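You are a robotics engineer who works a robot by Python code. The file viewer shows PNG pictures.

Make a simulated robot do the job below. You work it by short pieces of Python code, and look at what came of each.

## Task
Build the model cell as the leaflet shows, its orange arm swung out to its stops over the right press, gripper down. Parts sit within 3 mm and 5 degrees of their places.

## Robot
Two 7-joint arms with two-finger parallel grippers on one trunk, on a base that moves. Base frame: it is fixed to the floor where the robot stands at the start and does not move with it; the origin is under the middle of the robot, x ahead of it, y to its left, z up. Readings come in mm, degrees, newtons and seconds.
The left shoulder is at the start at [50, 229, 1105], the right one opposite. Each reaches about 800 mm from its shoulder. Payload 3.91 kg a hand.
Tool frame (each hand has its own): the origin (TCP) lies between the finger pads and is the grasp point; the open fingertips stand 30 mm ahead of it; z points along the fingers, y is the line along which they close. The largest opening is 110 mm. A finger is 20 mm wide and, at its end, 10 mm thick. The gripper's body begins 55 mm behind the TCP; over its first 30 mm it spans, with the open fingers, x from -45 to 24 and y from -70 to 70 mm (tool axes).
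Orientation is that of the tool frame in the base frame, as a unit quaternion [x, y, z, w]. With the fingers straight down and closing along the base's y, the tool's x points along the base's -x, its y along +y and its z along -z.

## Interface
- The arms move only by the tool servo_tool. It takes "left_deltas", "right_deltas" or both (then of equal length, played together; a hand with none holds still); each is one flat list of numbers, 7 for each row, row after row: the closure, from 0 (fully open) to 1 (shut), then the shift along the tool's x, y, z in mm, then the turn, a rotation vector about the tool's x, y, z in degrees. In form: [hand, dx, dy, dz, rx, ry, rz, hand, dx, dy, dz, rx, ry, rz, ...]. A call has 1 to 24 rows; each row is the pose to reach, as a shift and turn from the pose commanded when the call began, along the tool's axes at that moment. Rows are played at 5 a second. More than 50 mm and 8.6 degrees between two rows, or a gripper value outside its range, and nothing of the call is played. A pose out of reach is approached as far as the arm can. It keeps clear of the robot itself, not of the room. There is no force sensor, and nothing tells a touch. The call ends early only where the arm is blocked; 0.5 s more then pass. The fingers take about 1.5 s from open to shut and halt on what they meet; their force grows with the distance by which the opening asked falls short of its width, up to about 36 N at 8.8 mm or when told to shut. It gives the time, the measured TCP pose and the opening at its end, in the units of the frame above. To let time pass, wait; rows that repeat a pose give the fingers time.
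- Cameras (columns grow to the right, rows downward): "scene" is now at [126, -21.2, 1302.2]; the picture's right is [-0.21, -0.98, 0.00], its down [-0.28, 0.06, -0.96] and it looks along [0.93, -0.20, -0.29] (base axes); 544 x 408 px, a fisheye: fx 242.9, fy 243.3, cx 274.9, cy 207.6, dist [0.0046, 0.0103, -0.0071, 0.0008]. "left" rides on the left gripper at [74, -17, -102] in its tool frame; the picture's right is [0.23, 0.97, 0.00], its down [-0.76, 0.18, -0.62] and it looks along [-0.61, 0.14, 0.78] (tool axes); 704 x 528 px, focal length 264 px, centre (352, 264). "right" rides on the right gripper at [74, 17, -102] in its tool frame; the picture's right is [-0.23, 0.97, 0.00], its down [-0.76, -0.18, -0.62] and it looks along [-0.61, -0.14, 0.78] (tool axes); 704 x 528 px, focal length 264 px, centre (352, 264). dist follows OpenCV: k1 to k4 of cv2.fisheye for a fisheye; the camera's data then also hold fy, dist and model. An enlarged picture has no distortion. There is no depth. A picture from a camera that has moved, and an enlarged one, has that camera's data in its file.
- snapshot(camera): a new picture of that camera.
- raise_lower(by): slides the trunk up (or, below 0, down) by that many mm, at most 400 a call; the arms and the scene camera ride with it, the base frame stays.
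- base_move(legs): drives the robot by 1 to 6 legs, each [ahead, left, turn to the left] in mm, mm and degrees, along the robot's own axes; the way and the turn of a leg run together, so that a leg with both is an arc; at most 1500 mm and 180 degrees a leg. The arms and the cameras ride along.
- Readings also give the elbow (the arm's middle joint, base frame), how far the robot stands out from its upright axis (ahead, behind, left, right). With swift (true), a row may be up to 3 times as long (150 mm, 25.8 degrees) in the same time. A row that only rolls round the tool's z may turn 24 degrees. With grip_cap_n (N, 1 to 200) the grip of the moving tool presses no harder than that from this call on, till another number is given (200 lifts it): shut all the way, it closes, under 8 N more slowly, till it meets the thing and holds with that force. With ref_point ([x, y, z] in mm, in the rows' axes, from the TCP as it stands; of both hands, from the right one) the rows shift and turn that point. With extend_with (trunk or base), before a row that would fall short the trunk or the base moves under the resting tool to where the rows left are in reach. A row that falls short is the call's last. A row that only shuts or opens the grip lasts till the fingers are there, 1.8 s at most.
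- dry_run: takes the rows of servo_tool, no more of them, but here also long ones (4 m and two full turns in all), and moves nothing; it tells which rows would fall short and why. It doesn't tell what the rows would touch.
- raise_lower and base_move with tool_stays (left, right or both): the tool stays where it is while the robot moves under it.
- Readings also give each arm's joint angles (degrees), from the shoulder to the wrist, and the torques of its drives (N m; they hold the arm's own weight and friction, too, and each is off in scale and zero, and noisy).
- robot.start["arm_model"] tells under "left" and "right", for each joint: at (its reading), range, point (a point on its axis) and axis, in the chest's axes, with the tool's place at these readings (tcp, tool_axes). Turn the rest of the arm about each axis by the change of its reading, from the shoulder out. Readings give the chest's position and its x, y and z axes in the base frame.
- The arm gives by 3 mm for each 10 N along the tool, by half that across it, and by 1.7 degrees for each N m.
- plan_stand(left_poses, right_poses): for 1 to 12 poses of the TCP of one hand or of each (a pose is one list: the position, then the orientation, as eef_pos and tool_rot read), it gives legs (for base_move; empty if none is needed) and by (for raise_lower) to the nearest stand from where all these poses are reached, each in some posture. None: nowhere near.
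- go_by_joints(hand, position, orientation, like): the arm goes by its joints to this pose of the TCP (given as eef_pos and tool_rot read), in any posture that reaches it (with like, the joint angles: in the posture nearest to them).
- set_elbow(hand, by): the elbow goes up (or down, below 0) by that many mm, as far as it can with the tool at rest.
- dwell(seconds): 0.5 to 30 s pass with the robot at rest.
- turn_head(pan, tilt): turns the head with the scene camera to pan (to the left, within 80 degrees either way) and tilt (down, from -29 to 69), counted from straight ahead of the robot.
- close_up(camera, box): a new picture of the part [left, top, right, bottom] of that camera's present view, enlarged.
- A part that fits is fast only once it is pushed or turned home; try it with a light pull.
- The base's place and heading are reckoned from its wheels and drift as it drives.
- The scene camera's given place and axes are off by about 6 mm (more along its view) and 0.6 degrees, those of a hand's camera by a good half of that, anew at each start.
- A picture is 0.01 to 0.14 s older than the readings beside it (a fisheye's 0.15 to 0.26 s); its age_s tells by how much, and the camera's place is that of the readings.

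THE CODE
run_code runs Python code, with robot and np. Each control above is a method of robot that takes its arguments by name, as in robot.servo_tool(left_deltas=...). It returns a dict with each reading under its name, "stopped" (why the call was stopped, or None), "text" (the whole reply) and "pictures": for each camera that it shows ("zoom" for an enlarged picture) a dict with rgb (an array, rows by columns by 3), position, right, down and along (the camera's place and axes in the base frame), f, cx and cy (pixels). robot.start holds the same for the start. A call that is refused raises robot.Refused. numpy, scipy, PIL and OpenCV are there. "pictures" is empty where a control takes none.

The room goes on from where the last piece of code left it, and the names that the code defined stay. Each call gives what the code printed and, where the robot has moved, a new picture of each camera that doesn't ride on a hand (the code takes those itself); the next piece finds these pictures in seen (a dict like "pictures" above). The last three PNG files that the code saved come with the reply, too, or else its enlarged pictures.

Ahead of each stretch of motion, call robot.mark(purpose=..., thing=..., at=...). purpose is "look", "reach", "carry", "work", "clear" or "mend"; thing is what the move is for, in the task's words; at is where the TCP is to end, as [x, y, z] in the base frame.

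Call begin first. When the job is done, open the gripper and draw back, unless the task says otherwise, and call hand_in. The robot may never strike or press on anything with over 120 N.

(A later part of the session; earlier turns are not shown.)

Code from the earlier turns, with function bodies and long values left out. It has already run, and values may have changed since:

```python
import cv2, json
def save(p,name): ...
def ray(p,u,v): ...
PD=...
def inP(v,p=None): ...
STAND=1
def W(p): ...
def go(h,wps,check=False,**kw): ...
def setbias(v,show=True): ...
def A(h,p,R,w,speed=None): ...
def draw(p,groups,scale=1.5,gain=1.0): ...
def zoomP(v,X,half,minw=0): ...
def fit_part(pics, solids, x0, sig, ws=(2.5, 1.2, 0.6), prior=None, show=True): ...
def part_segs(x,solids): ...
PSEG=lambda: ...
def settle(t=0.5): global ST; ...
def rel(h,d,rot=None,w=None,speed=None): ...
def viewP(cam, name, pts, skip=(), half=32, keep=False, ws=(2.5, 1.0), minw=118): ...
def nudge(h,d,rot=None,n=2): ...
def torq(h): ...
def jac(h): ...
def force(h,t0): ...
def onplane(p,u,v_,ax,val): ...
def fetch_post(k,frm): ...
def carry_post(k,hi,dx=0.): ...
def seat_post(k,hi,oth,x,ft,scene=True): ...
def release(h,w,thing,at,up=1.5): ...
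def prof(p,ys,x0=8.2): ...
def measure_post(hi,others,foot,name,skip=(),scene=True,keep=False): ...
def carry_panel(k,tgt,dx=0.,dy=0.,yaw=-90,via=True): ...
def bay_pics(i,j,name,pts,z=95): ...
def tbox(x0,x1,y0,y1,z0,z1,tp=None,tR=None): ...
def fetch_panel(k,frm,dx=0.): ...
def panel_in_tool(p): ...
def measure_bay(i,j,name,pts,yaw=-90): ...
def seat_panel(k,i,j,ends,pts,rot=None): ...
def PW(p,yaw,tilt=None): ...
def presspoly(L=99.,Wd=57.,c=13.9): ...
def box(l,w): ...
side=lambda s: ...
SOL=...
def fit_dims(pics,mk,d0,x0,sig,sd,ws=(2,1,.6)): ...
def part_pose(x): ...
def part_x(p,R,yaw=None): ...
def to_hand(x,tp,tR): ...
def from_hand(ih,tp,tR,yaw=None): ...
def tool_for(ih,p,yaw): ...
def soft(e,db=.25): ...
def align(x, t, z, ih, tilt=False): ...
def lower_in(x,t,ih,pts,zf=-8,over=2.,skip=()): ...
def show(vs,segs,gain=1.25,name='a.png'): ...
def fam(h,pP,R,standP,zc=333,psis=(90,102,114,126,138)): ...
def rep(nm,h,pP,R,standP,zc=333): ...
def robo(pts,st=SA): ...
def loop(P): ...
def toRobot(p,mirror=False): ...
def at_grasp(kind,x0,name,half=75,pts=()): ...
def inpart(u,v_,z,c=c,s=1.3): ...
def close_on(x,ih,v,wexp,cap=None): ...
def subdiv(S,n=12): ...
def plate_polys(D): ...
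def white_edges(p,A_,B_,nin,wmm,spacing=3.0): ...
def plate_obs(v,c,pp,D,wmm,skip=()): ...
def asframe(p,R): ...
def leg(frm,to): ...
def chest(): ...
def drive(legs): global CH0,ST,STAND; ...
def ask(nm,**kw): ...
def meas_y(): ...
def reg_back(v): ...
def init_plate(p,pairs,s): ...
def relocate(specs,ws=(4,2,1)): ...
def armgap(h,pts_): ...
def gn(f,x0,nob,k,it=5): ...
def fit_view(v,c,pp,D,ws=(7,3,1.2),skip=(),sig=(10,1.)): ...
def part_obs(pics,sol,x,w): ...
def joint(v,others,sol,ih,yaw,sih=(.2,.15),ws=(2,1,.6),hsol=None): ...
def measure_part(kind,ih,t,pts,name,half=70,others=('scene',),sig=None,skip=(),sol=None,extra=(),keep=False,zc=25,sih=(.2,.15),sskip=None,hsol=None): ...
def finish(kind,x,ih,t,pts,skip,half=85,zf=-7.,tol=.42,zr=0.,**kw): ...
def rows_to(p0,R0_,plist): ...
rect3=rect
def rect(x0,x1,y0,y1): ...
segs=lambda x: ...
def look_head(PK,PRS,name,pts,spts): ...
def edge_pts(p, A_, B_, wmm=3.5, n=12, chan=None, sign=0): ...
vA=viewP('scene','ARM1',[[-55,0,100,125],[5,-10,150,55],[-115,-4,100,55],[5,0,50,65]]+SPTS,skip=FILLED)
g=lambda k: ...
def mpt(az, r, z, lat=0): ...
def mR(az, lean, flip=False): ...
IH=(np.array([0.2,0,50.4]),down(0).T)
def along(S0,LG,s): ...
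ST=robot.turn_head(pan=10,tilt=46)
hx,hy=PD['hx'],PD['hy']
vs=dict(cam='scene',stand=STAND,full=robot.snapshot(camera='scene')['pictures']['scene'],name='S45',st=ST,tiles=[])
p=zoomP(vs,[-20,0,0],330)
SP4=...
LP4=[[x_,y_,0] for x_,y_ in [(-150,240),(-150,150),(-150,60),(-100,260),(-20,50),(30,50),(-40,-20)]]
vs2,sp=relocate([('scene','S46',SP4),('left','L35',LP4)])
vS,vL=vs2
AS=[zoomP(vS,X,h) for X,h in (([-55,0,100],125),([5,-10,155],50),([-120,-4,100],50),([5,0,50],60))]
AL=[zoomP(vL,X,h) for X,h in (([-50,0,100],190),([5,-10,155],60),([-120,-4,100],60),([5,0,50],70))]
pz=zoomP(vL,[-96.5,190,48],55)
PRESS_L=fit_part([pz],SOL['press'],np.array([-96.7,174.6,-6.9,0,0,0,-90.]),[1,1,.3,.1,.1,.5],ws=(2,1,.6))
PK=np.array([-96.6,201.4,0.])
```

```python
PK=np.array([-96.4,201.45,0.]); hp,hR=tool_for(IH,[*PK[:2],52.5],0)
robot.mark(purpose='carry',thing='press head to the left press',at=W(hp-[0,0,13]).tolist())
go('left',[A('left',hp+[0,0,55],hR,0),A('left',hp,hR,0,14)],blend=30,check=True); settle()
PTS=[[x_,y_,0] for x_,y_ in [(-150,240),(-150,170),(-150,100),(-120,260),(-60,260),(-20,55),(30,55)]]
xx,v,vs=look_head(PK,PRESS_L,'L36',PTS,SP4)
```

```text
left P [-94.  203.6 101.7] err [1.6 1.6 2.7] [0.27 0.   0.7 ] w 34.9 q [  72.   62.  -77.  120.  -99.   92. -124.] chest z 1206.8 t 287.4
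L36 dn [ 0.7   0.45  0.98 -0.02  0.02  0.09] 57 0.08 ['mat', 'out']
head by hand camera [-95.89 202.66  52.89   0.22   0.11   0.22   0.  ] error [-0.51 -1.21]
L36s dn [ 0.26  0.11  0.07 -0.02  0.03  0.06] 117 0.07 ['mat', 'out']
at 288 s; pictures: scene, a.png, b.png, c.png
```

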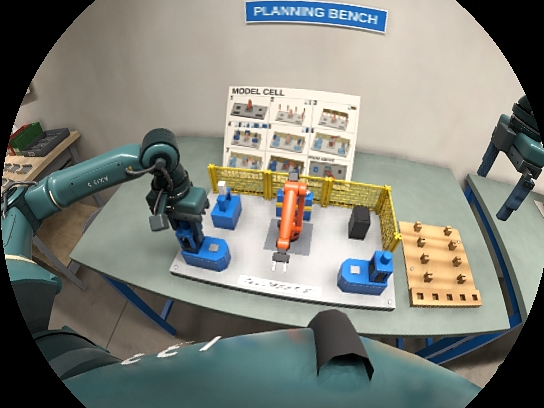

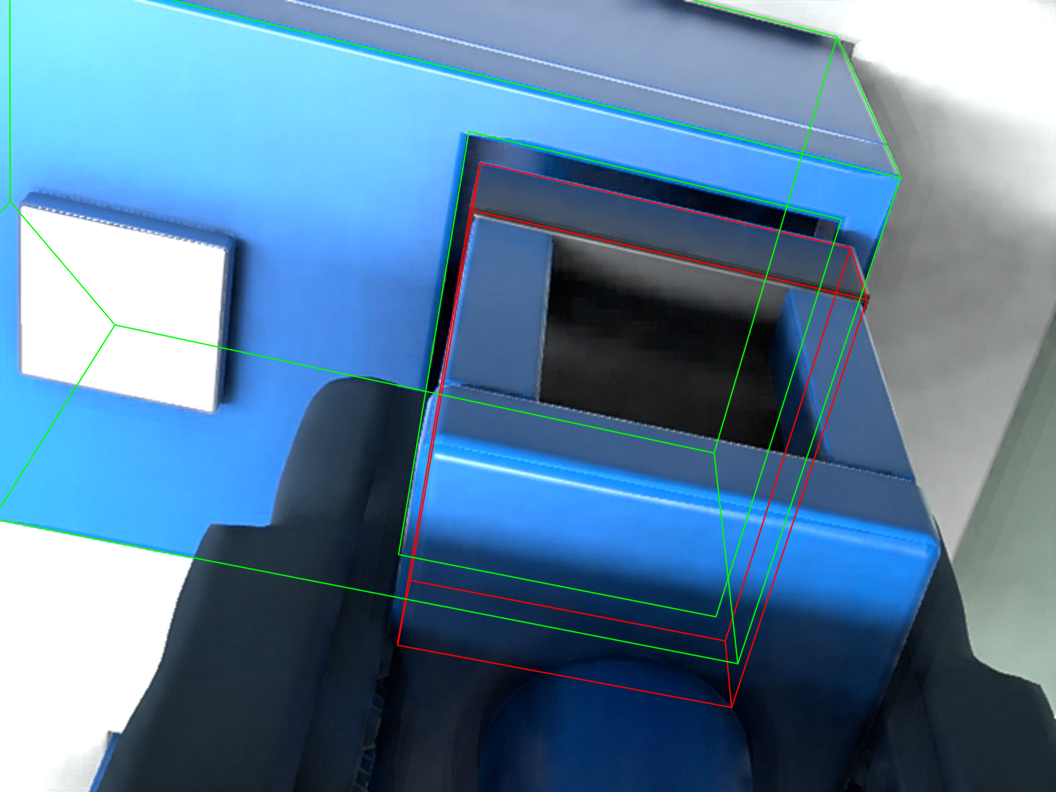

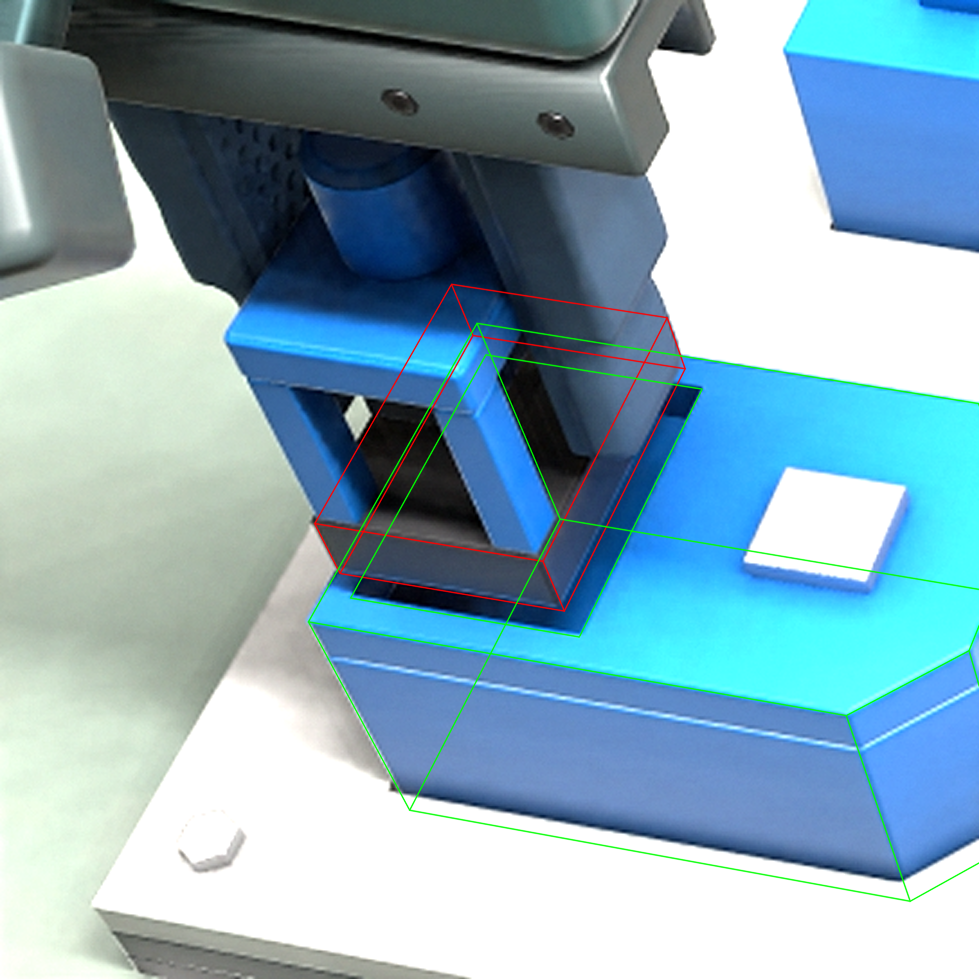

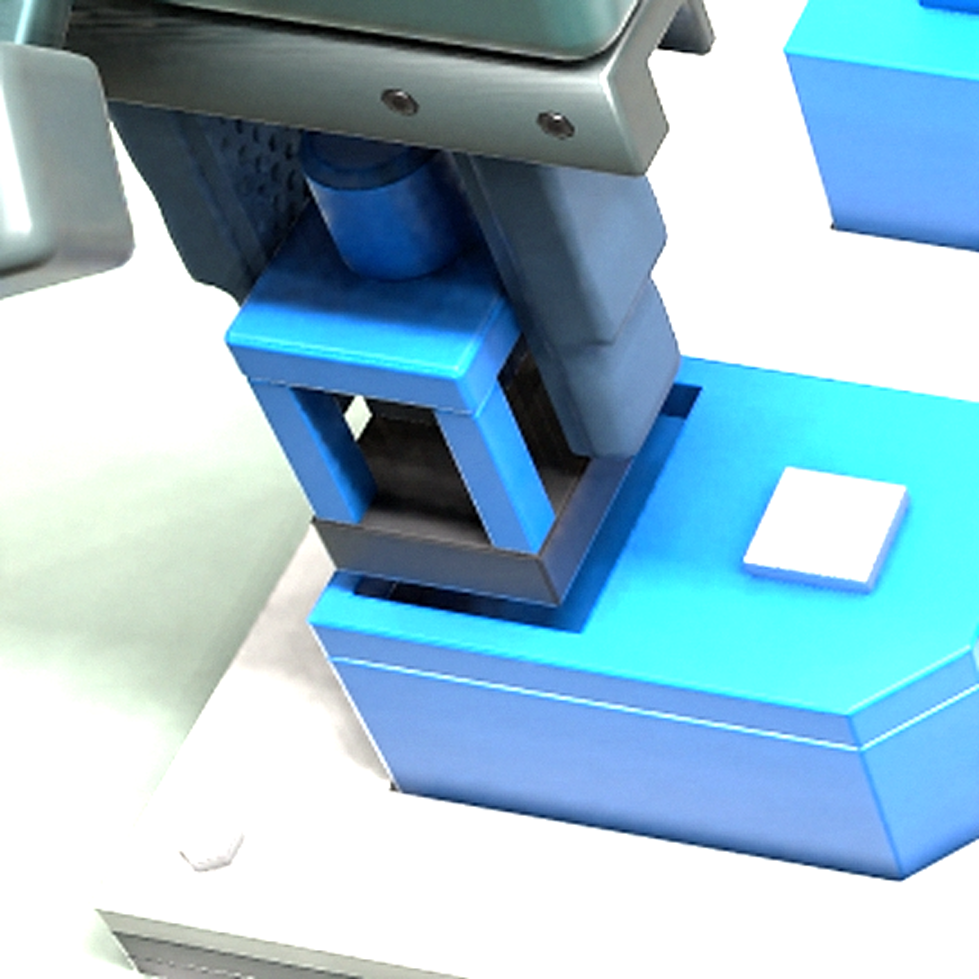

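```python
nudge('left',[-0.15,-1.0,-3.5],[0,0,-0.12])
xx,v,vs=look_head(PK,PRESS_L,'L37',PTS,SP4)
```

```text
left P [-94.  202.7  99. ] err [1.7 1.7 3.5] [0.27 0.   0.82] w 34.9 q [  71.   62.  -77.  120.  -99.   92. -123.] chest z 1206.8 t 289.1
L37 dn [ 0.15  0.44  0.88 -0.04 -0.03  0.08] 57 0.07 ['mat', 'out']
head by hand camera [-95.57 201.22  48.94   0.23   0.12   0.24   0.  ] error [-0.83  0.23]
L37s dn [ 0.19  0.06  0.16 -0.02  0.03  0.05] 122 0.08 ['mat', 'out']
at 289 s; pictures: scene, a.png, b.png, c.png
```

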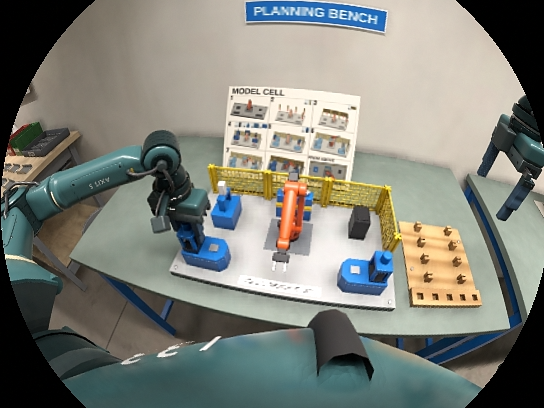

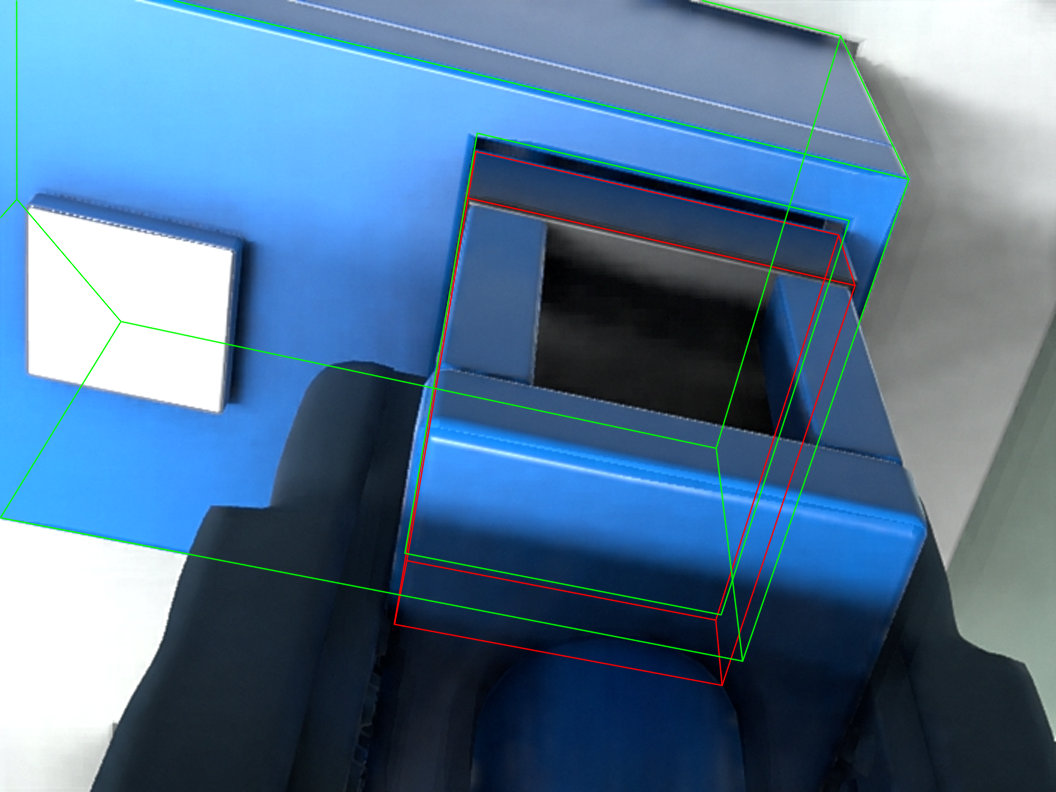

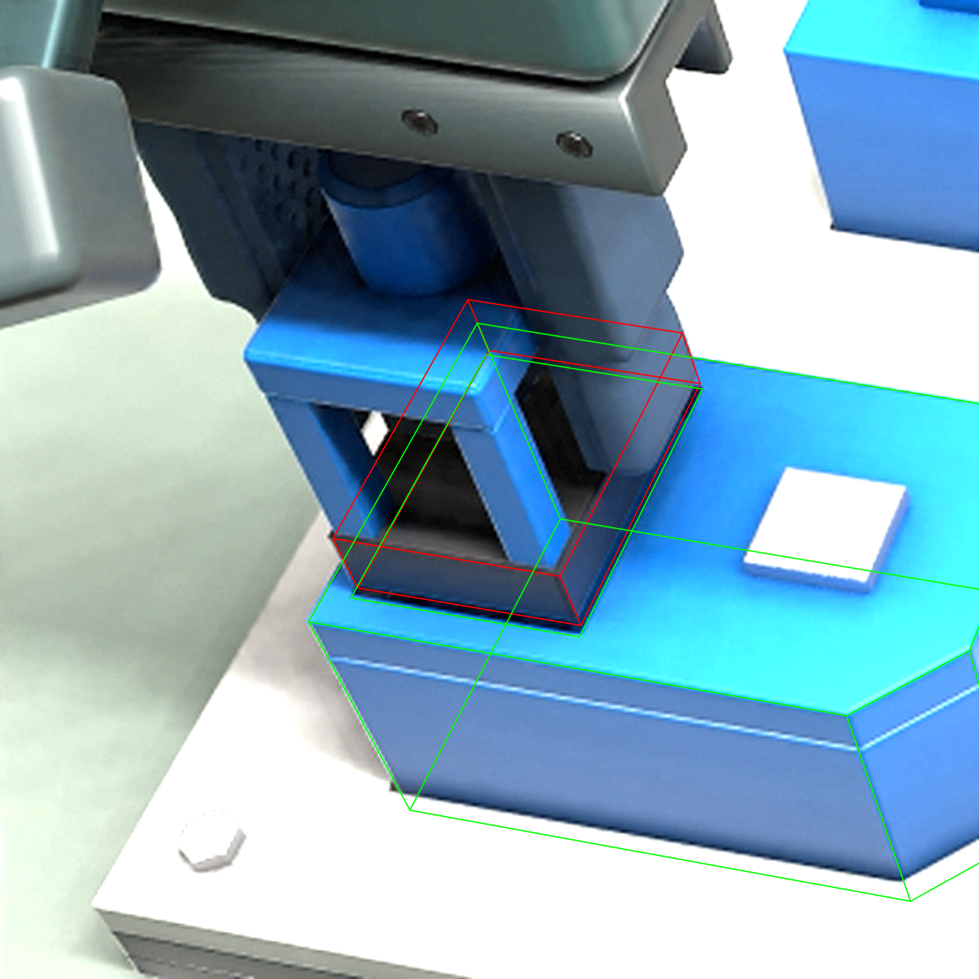

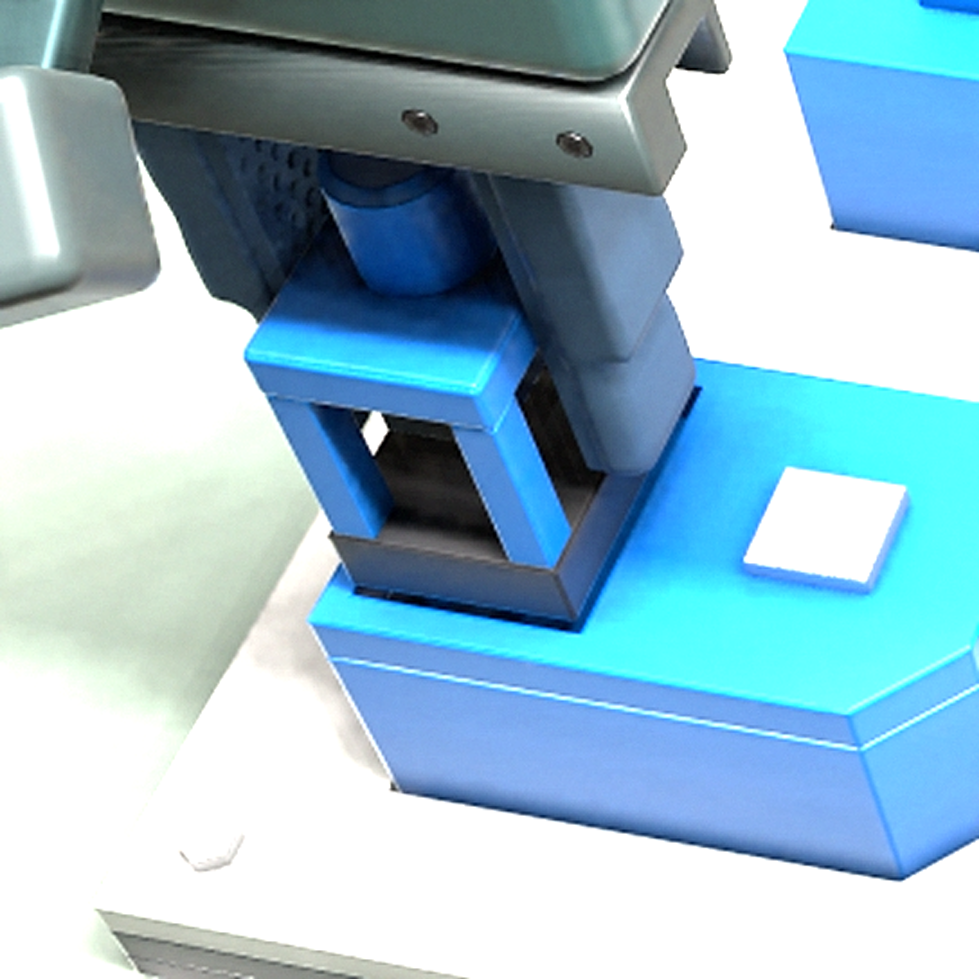

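```python
t0=torq('left'); z0=ST['left_eef_pos'][2]
go('left',[rel('left',[-0.5,0.05,-0.6],speed=2.5),rel('left',[-0.5,0.05,-5.5],speed=3)],v0=.05,blend=0); F=force('left',t0); print('F',F,'down',z0-ST['left_eef_pos'][2])
if abs(F[2])<5 and z0-ST['left_eef_pos'][2]>3.5:
    go('left',[rel('left',[0,0,-7.8],speed=3.5)],v0=.05)
settle(); print('F',force('left',t0),'down',z0-ST['left_eef_pos'][2])
xx,v,vs=look_head(PK,PRESS_L,'L38',PTS,SP4)
```

```text
left P [-95.5 201.4  94.3] err [0.9 0.2 4.3] [-0.07 -0.13  0.37] w 34.9 q [  71.   62.  -77.  120. -100.   90. -124.] chest z 1206.8 t 290.1
F [ 0.49 -0.83 -1.41] down 4.7000000000000455
left P [-94.9 201.3  88.3] err [1.5 0.2 6.1] [ 0.28 -0.11  0.59] w 34.9 q [  70.   62.  -78.  120. -101.   90. -124.] chest z 1206.1 t 291.0
F [-0.44 -0.37 -5.3 ] down 10.700000000000045
L38 dn [ 0.13  0.21  0.24 -0.   -0.04  0.1 ] 52 0.07 ['mat', 'out']
head by hand camera [-96.26 201.01  37.76   0.09  -0.04  -0.05   0.  ] error [-0.14  0.44]
L38s dn [ 0.15  0.1   0.11 -0.01  0.03  0.05] 121 0.08 ['mat', 'out']
at 292 s; pictures: scene, a.png, b.png, c.png
```

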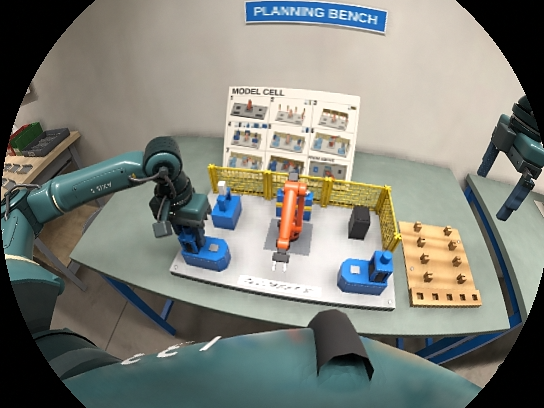

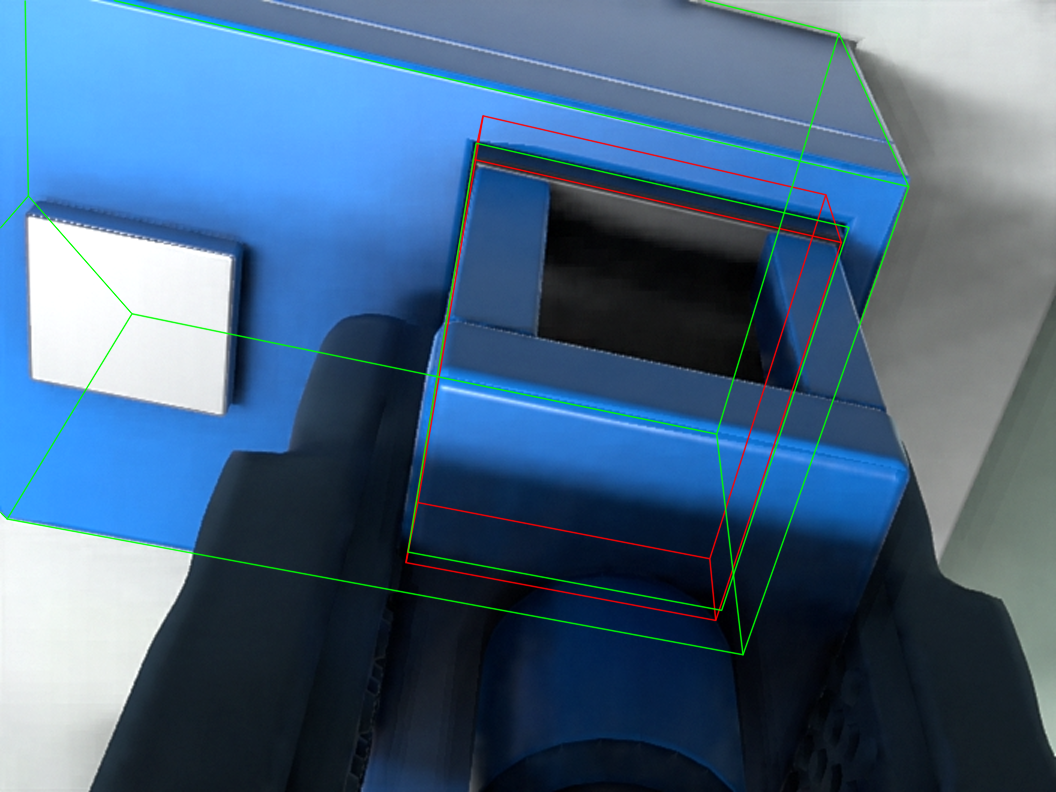

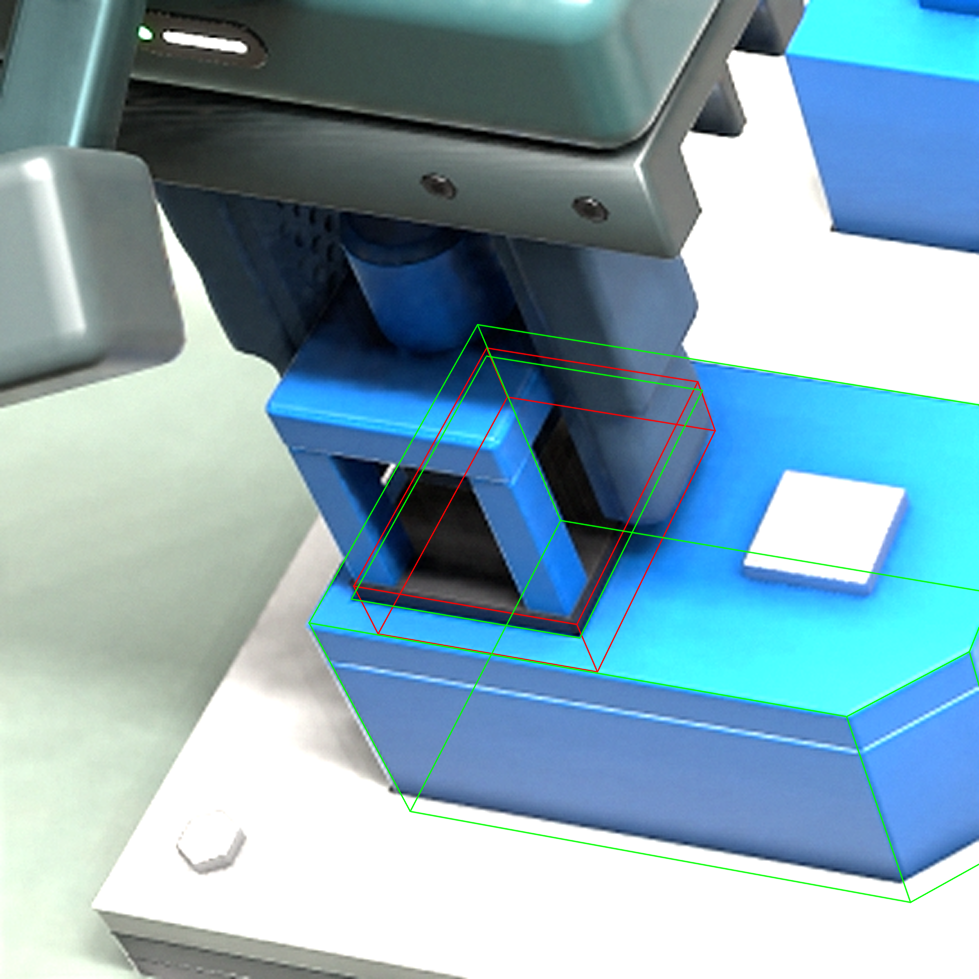

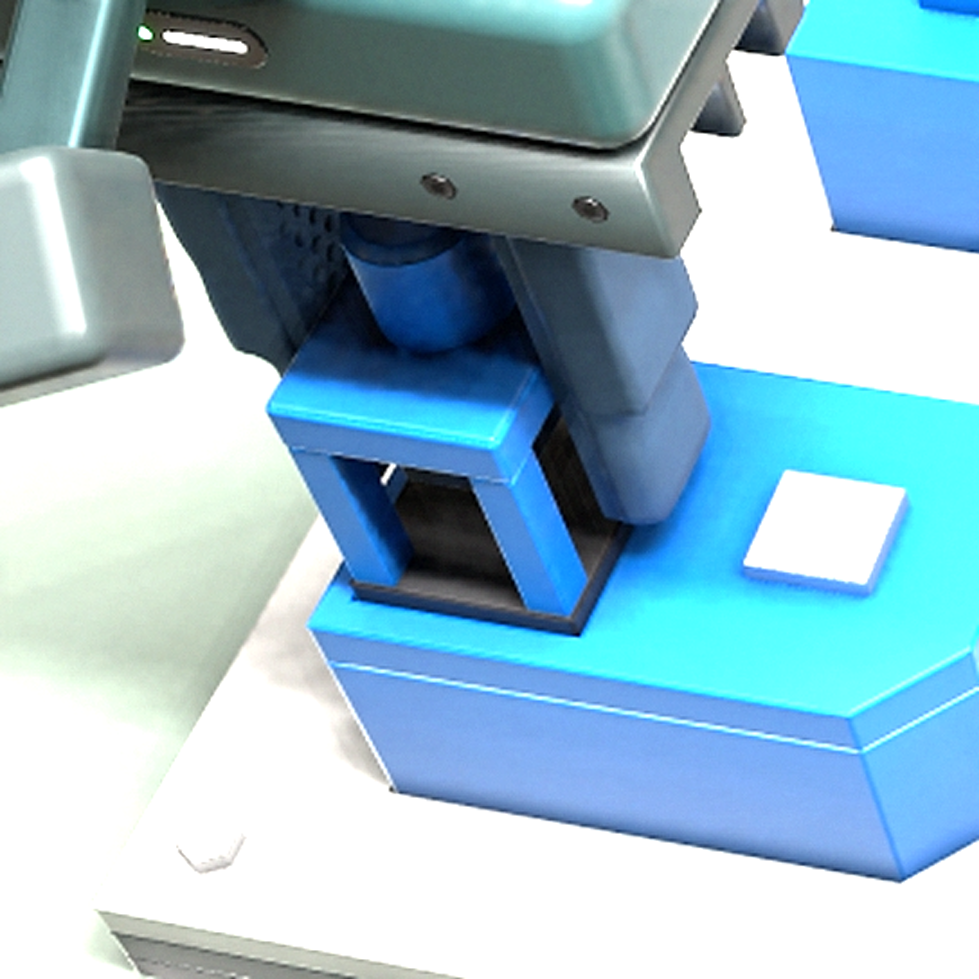

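```python
HEAD_L=xx.copy()
AR=[inP(vA,t) for t in vA['tiles'][:4]]
def grid(p,s,gain=1.2):
    im=draw(p,[],s,gain); return im
save(np.hstack([grid(AR[i],1.4) for i in (1,2)]),'a.png')
save(np.hstack([grid(AL[i],1.2,1.4) for i in (1,2)]),'b.png')
save(np.hstack([grid(AR[3],1.4),cv2.resize(grid(AL[3],1.0,1.4),None,fx=762/528,fy=762/528)[:762]]),'c.png')
```

```text
at 292 s; pictures: a.png, b.png, c.png
```

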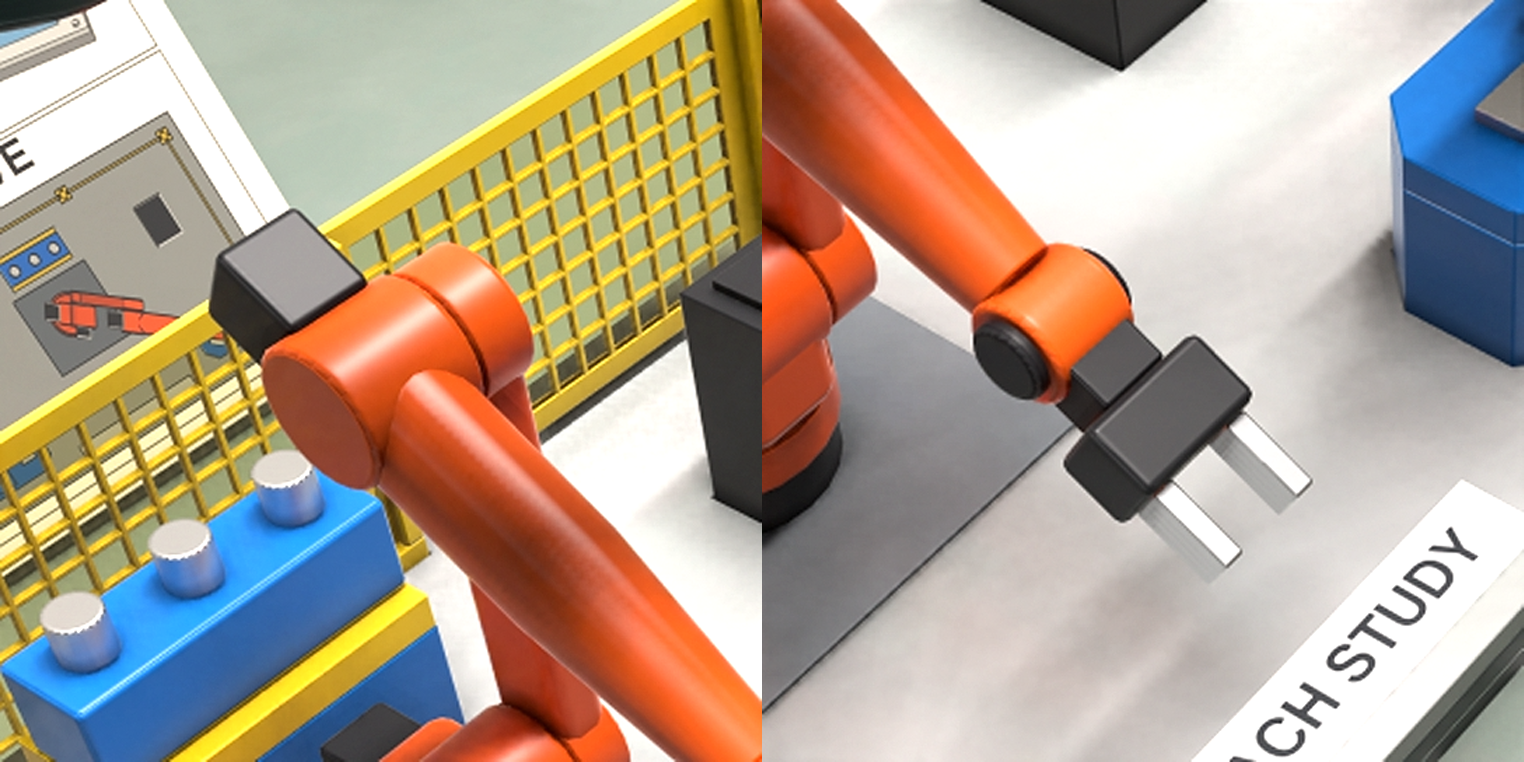

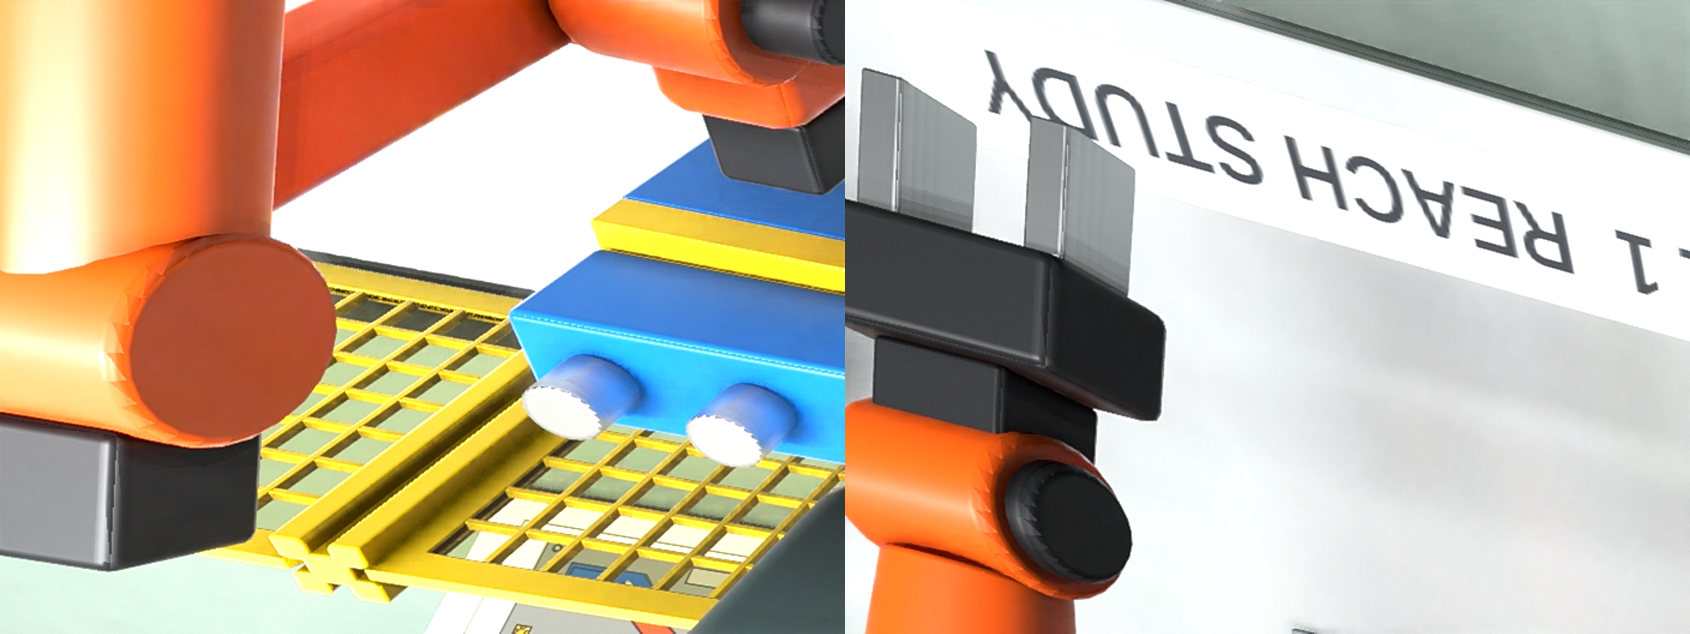

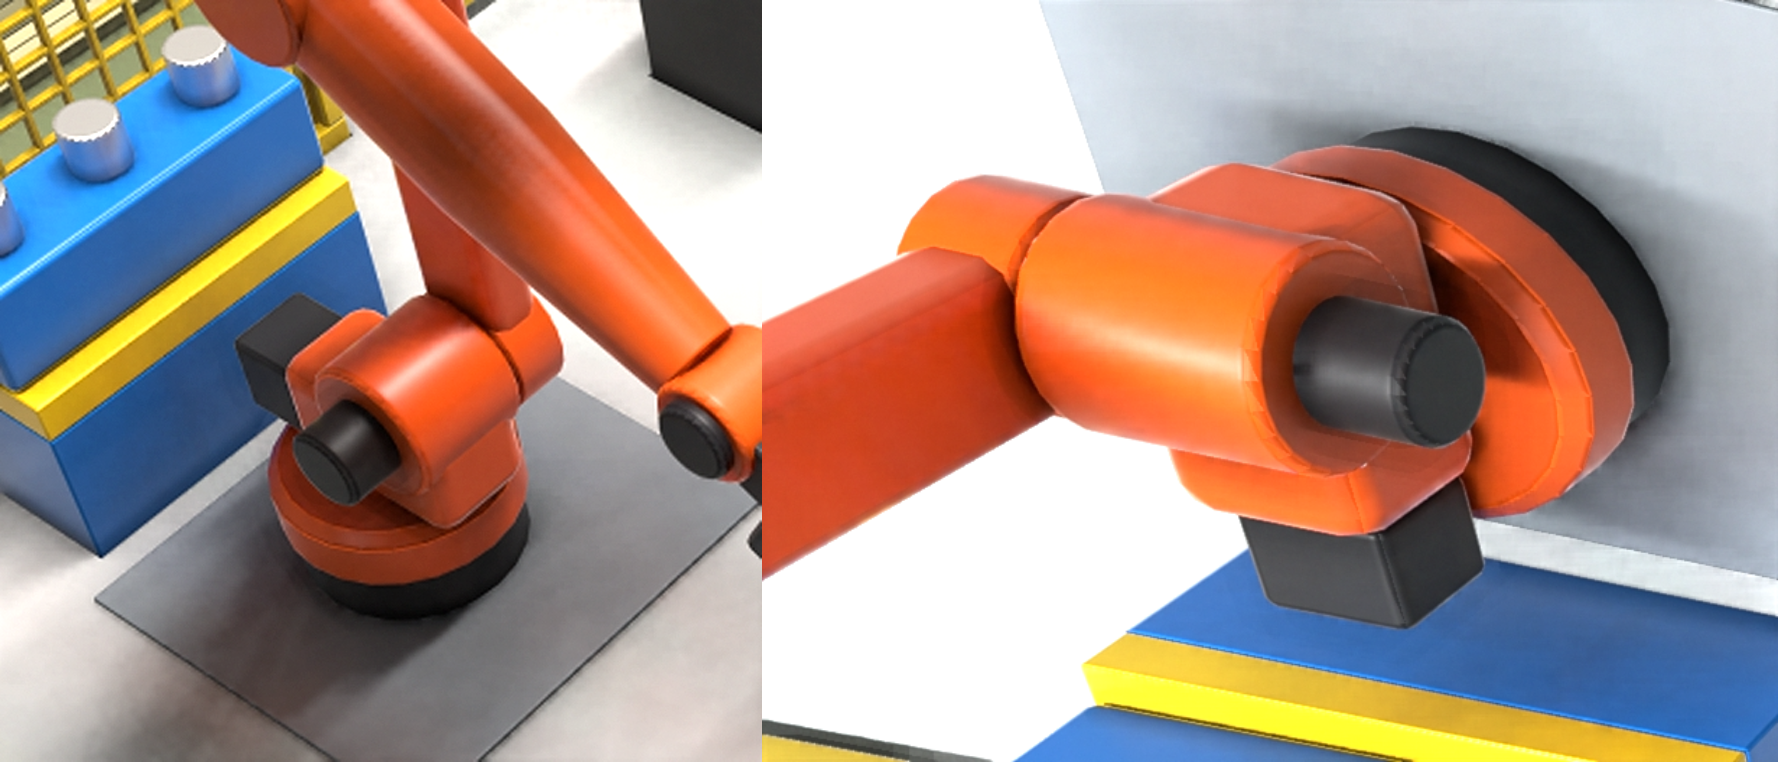

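```python
def tri2(obs):
    A_=np.zeros((3,3)); b=np.zeros(3); Ls=[]
    for p,u,s in obs:
        o,d=ray(p,u[0]/s,u[1]/s); d=d/np.linalg.norm(d); M=np.eye(3)-np.outer(d,d); A_+=M; b+=M@o; Ls.append((M,o))
    X=np.linalg.solve(A_,b); return X,[round(float(np.linalg.norm(M@(X-o))),2) for M,o in Ls]
s3=762/528
print('elbow face',tri2([(AR[1],(319,420),1.4),(AL[1],(233,339),1.2)]))
print('wrist cap',tri2([(AR[2],(1003-762,360),1.4),(AL[2],(1085-845,528),1.2)]))
print('shoulder cap',tri2([(AR[3],(322,466),1.4),(AL[3],(1445-762,384),s3)]))
print('L finger tip outer top',tri2([(AR[2],(1227-762,567),1.4),(AL[2],(1068-845,124),1.2)]))
print('R finger tip inner top',tri2([(AR[2],(1297-762,496),1.4),(AL[2],(901-845,77),1.2)]))
print('body top front left',tri2([(AR[2],(1150-762,494),1.4),(AL[2],(1055-845,256),1.2)]))
print('body top rear left',tri2([(AR[2],(1089-762,434),1.4),(AL[2],(1047-845,365),1.2)]))
print('body bottom rear left',tri2([(AR[2],(1062-762,464),1.4),(AL[2],(1162-845,422),1.2)]))
print('motor top rear left',tri2([(AR[1],(218,260),1.4),(AL[1],(110,573),1.2)]))
save(np.hstack([grid(AS[i],1.4) for i in (1,2)]),'a.png'); save(grid(AS[3],1.6),'b.png'); save(cv2.resize(g('above'),None,fx=2,fy=2,interpolation=cv2.INTER_CUBIC),'c.png')
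```

```text
elbow face (array([ -4.12,  13.83, 165.32]), [0.39, 0.39])
wrist cap (array([-98.31,  12.64, 110.5 ]), [0.69, 0.69])
shoulder cap (array([-3.39, 26.59, 55.74]), [0.8, 0.8])
L finger tip outer top (array([-145.97,   12.23,   88.22]), [0.2, 0.2])
R finger tip inner top (array([-145.98,   -7.56,   88.39]), [0.27, 0.27])
body top front left (array([-131.68,   14.36,   99.99]), [0.15, 0.15])
body top rear left (array([-119.48,   14.94,  108.04]), [0.11, 0.11])
body bottom rear left (array([-110.68,   14.28,   93.26]), [0.47, 0.47])
motor top rear left (array([ 17.83,  10.19, 189.09]), [0.2, 0.2])
at 292 s; pictures: a.png, b.png, c.png
```

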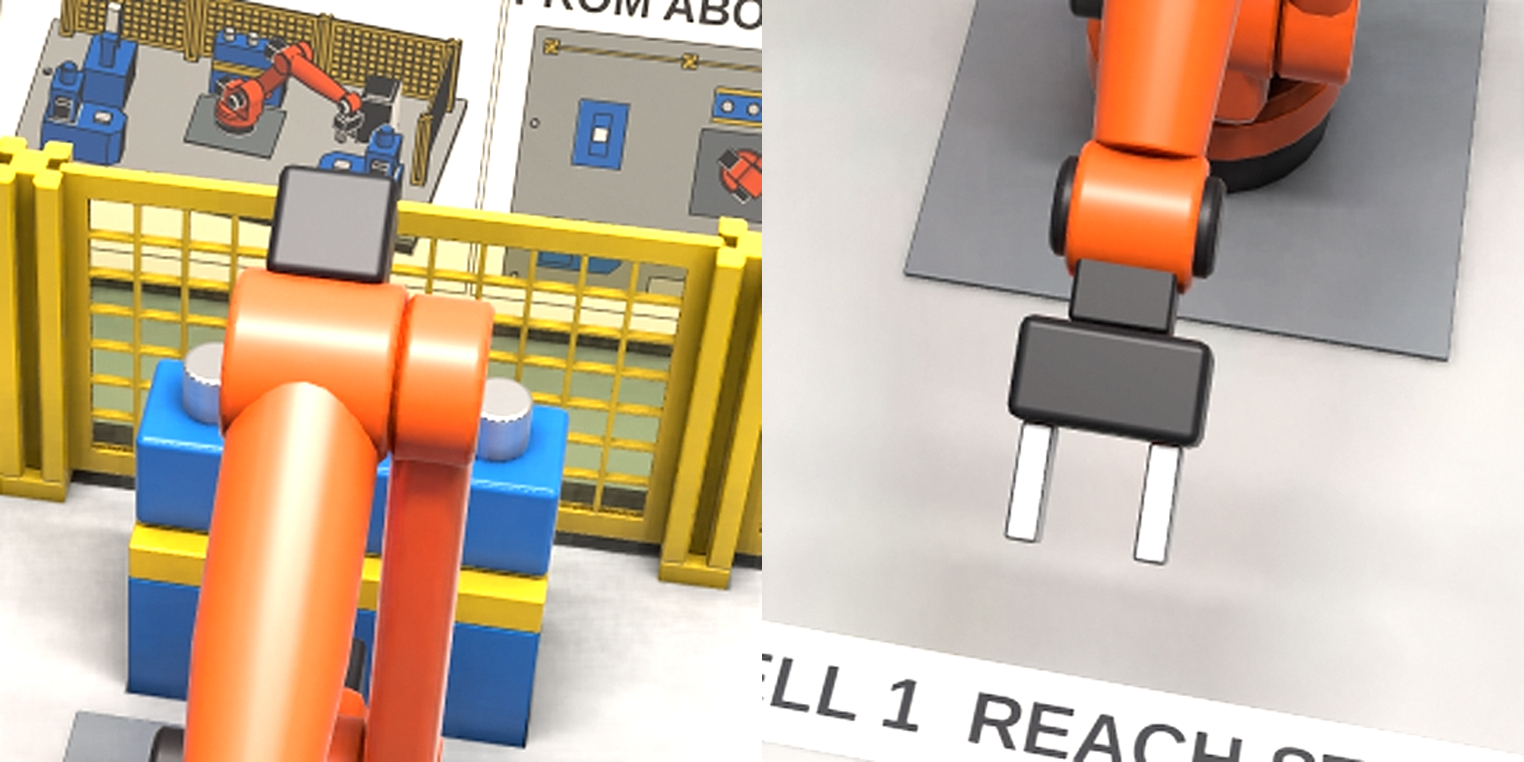

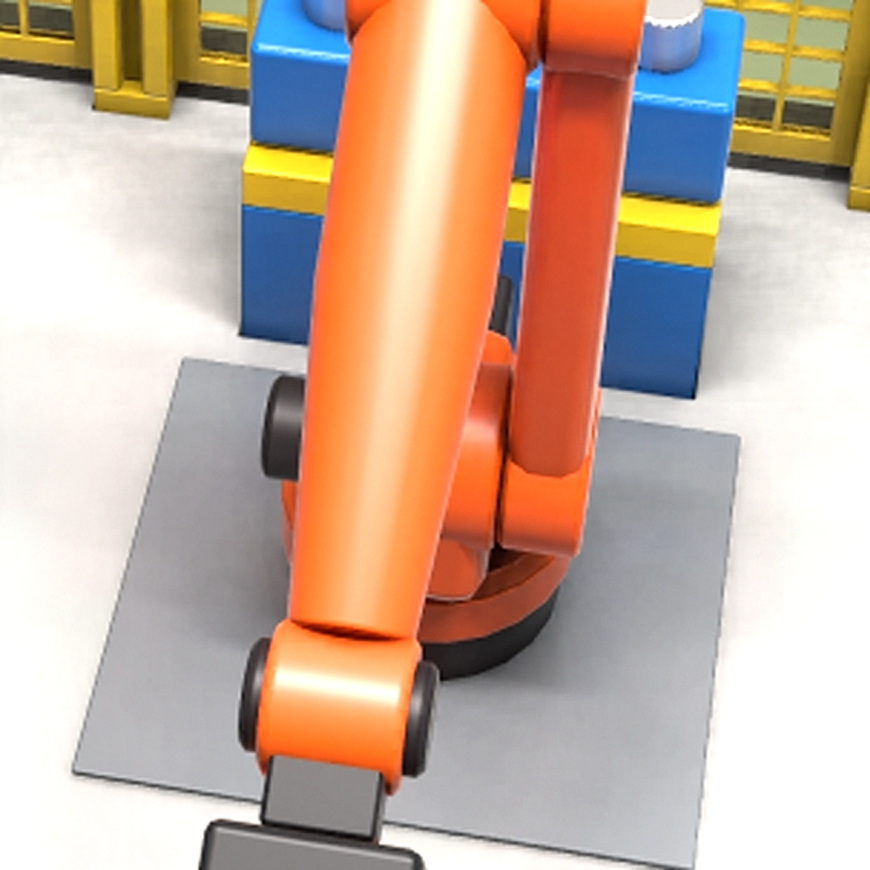

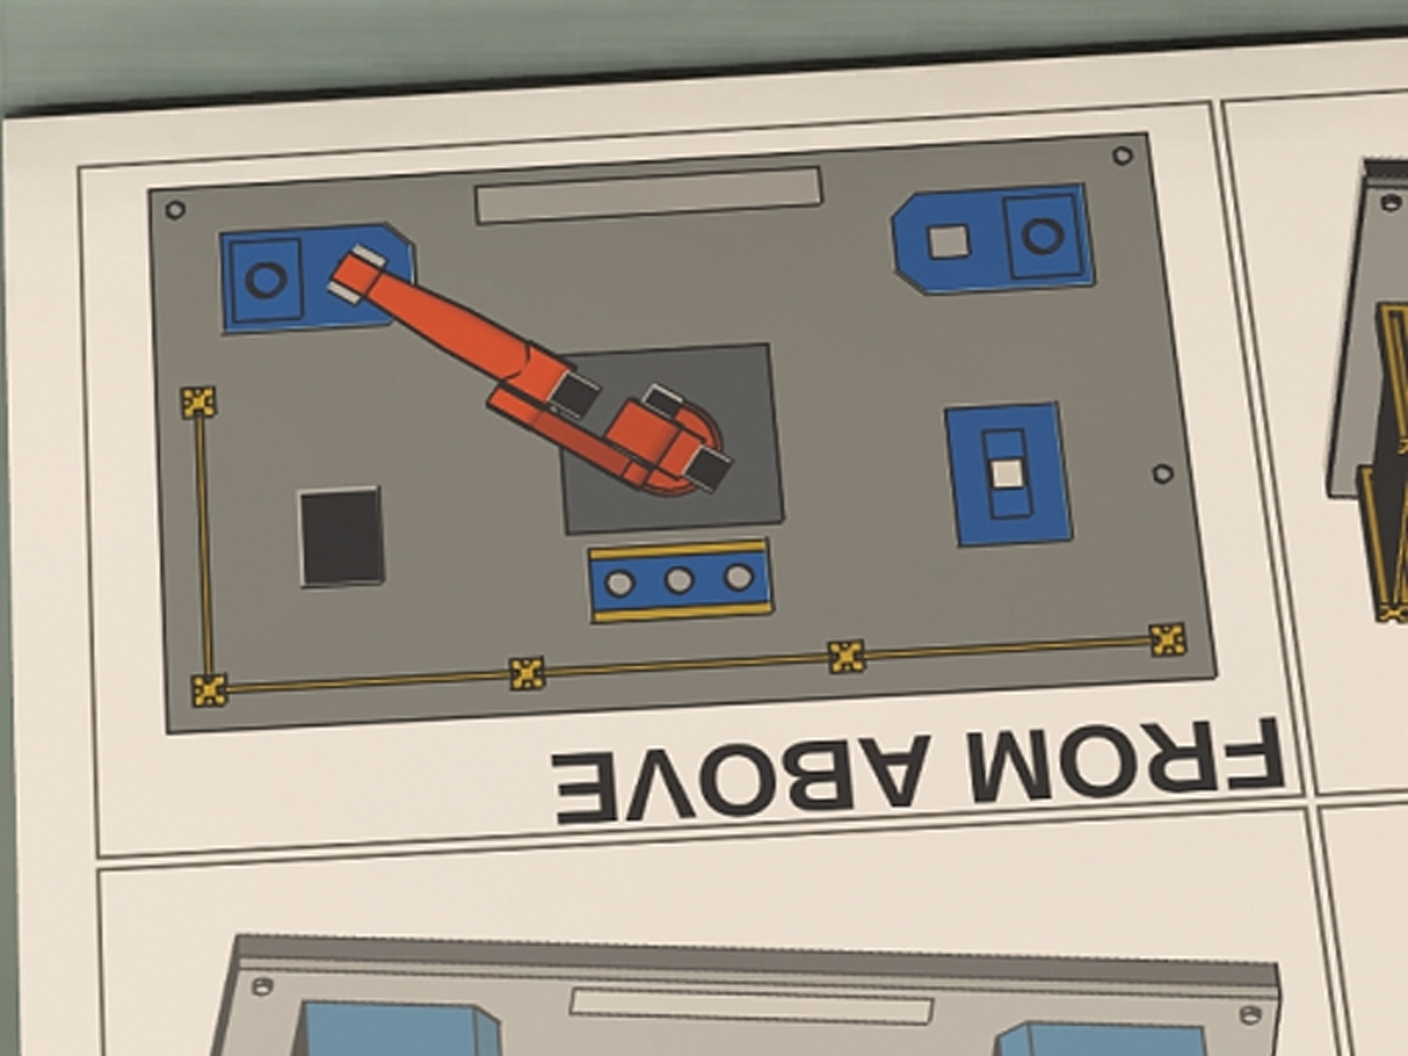

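```python
Hm=cv2.getPerspectiveTransform(np.float32([(149,189),(1147,132),(1217,676),(167,734)]),np.float32([(-hx,-hy),(-hx,hy),(hx,hy),(hx,-hy)]))
def ab(u): q=Hm@[*u,1]; return q[:2]/q[2]
for nm,u in [('post',(208,690)),('post5',(198,402)),('cyl R',(266,280)),('cyl L',(1042,236)),('pad L',(948,241)),('wrist',(356,274)),('motor elbow',(575,395)),('motor base',(709,469)),('mat',(769,344)),('mat',(567,535)),('upper arm tip',(494,396))]:
    q=ab(u); d=q-[6.5,0]; print(nm,q.round(1),'az',np.degrees(np.arctan2(-d[1],-d[0])).round(1),'r',np.linalg.norm(d).round(1))
# rectified top view in the arm's own axes
def rectv(az,s=6):
    r,l=np.meshgrid(np.arange(-45,215,1/s),np.arange(45,-45,-1/s)); P_=np.stack([6.5-r*np.cos(np.radians(az))-l*np.sin(np.radians(az)),-r*np.sin(np.radians(az))+l*np.cos(np.radians(az)),np.ones_like(r)],-1)@np.linalg.inv(Hm).T
    im=cv2.remap(g('above'),(P_[...,0]/P_[...,2]/2-.5+.25).astype('f'),(P_[...,1]/P_[...,2]/2-.5+.25).astype('f'),cv2.INTER_CUBIC)
    for x_ in range(-40,215,10): cv2.line(im,(int((x_+45)*s),0),(int((x_+45)*s),12 if x_%50 else 30),(255,255,255),1)
    cv2.line(im,(0,45*s),(im.shape[1],45*s),(0,255,0),1); return im
save(rectv(57),'a.png')
save(cv2.resize(g('six')[150:430,30:450],None,fx=4,fy=4,interpolation=cv2.INTER_CUBIC),'b.png'); save(cv2.resize(g('seven')[150:430,70:520],None,fx=4,fy=4,interpolation=cv2.INTER_CUBIC),'c.png')
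```

```text
post [ 131.1 -240.6] az 117.4 r 270.9
post5 [ -28.4 -240.3] az 81.7 r 242.8
cyl R [ -96.2 -202.5] az 63.1 r 227.1
cyl L [-96.2 201. ] az -62.9 r 225.7
pad L [-96.4 152.2] az -55.9 r 183.7
wrist [ -96.8 -155.6] az 56.4 r 186.8
motor elbow [-20.4 -46.6] az 60.0 r 53.8
motor base [25.4 18.8] az -135.1 r 26.6
mat [-43.1  54.9] az -47.9 r 74.0
mat [ 57.5 -55.7] az 132.5 r 75.5
upper arm tip [-22.4 -88.1] az 71.8 r 92.7
at 292 s; pictures: a.png, b.png, c.png
```

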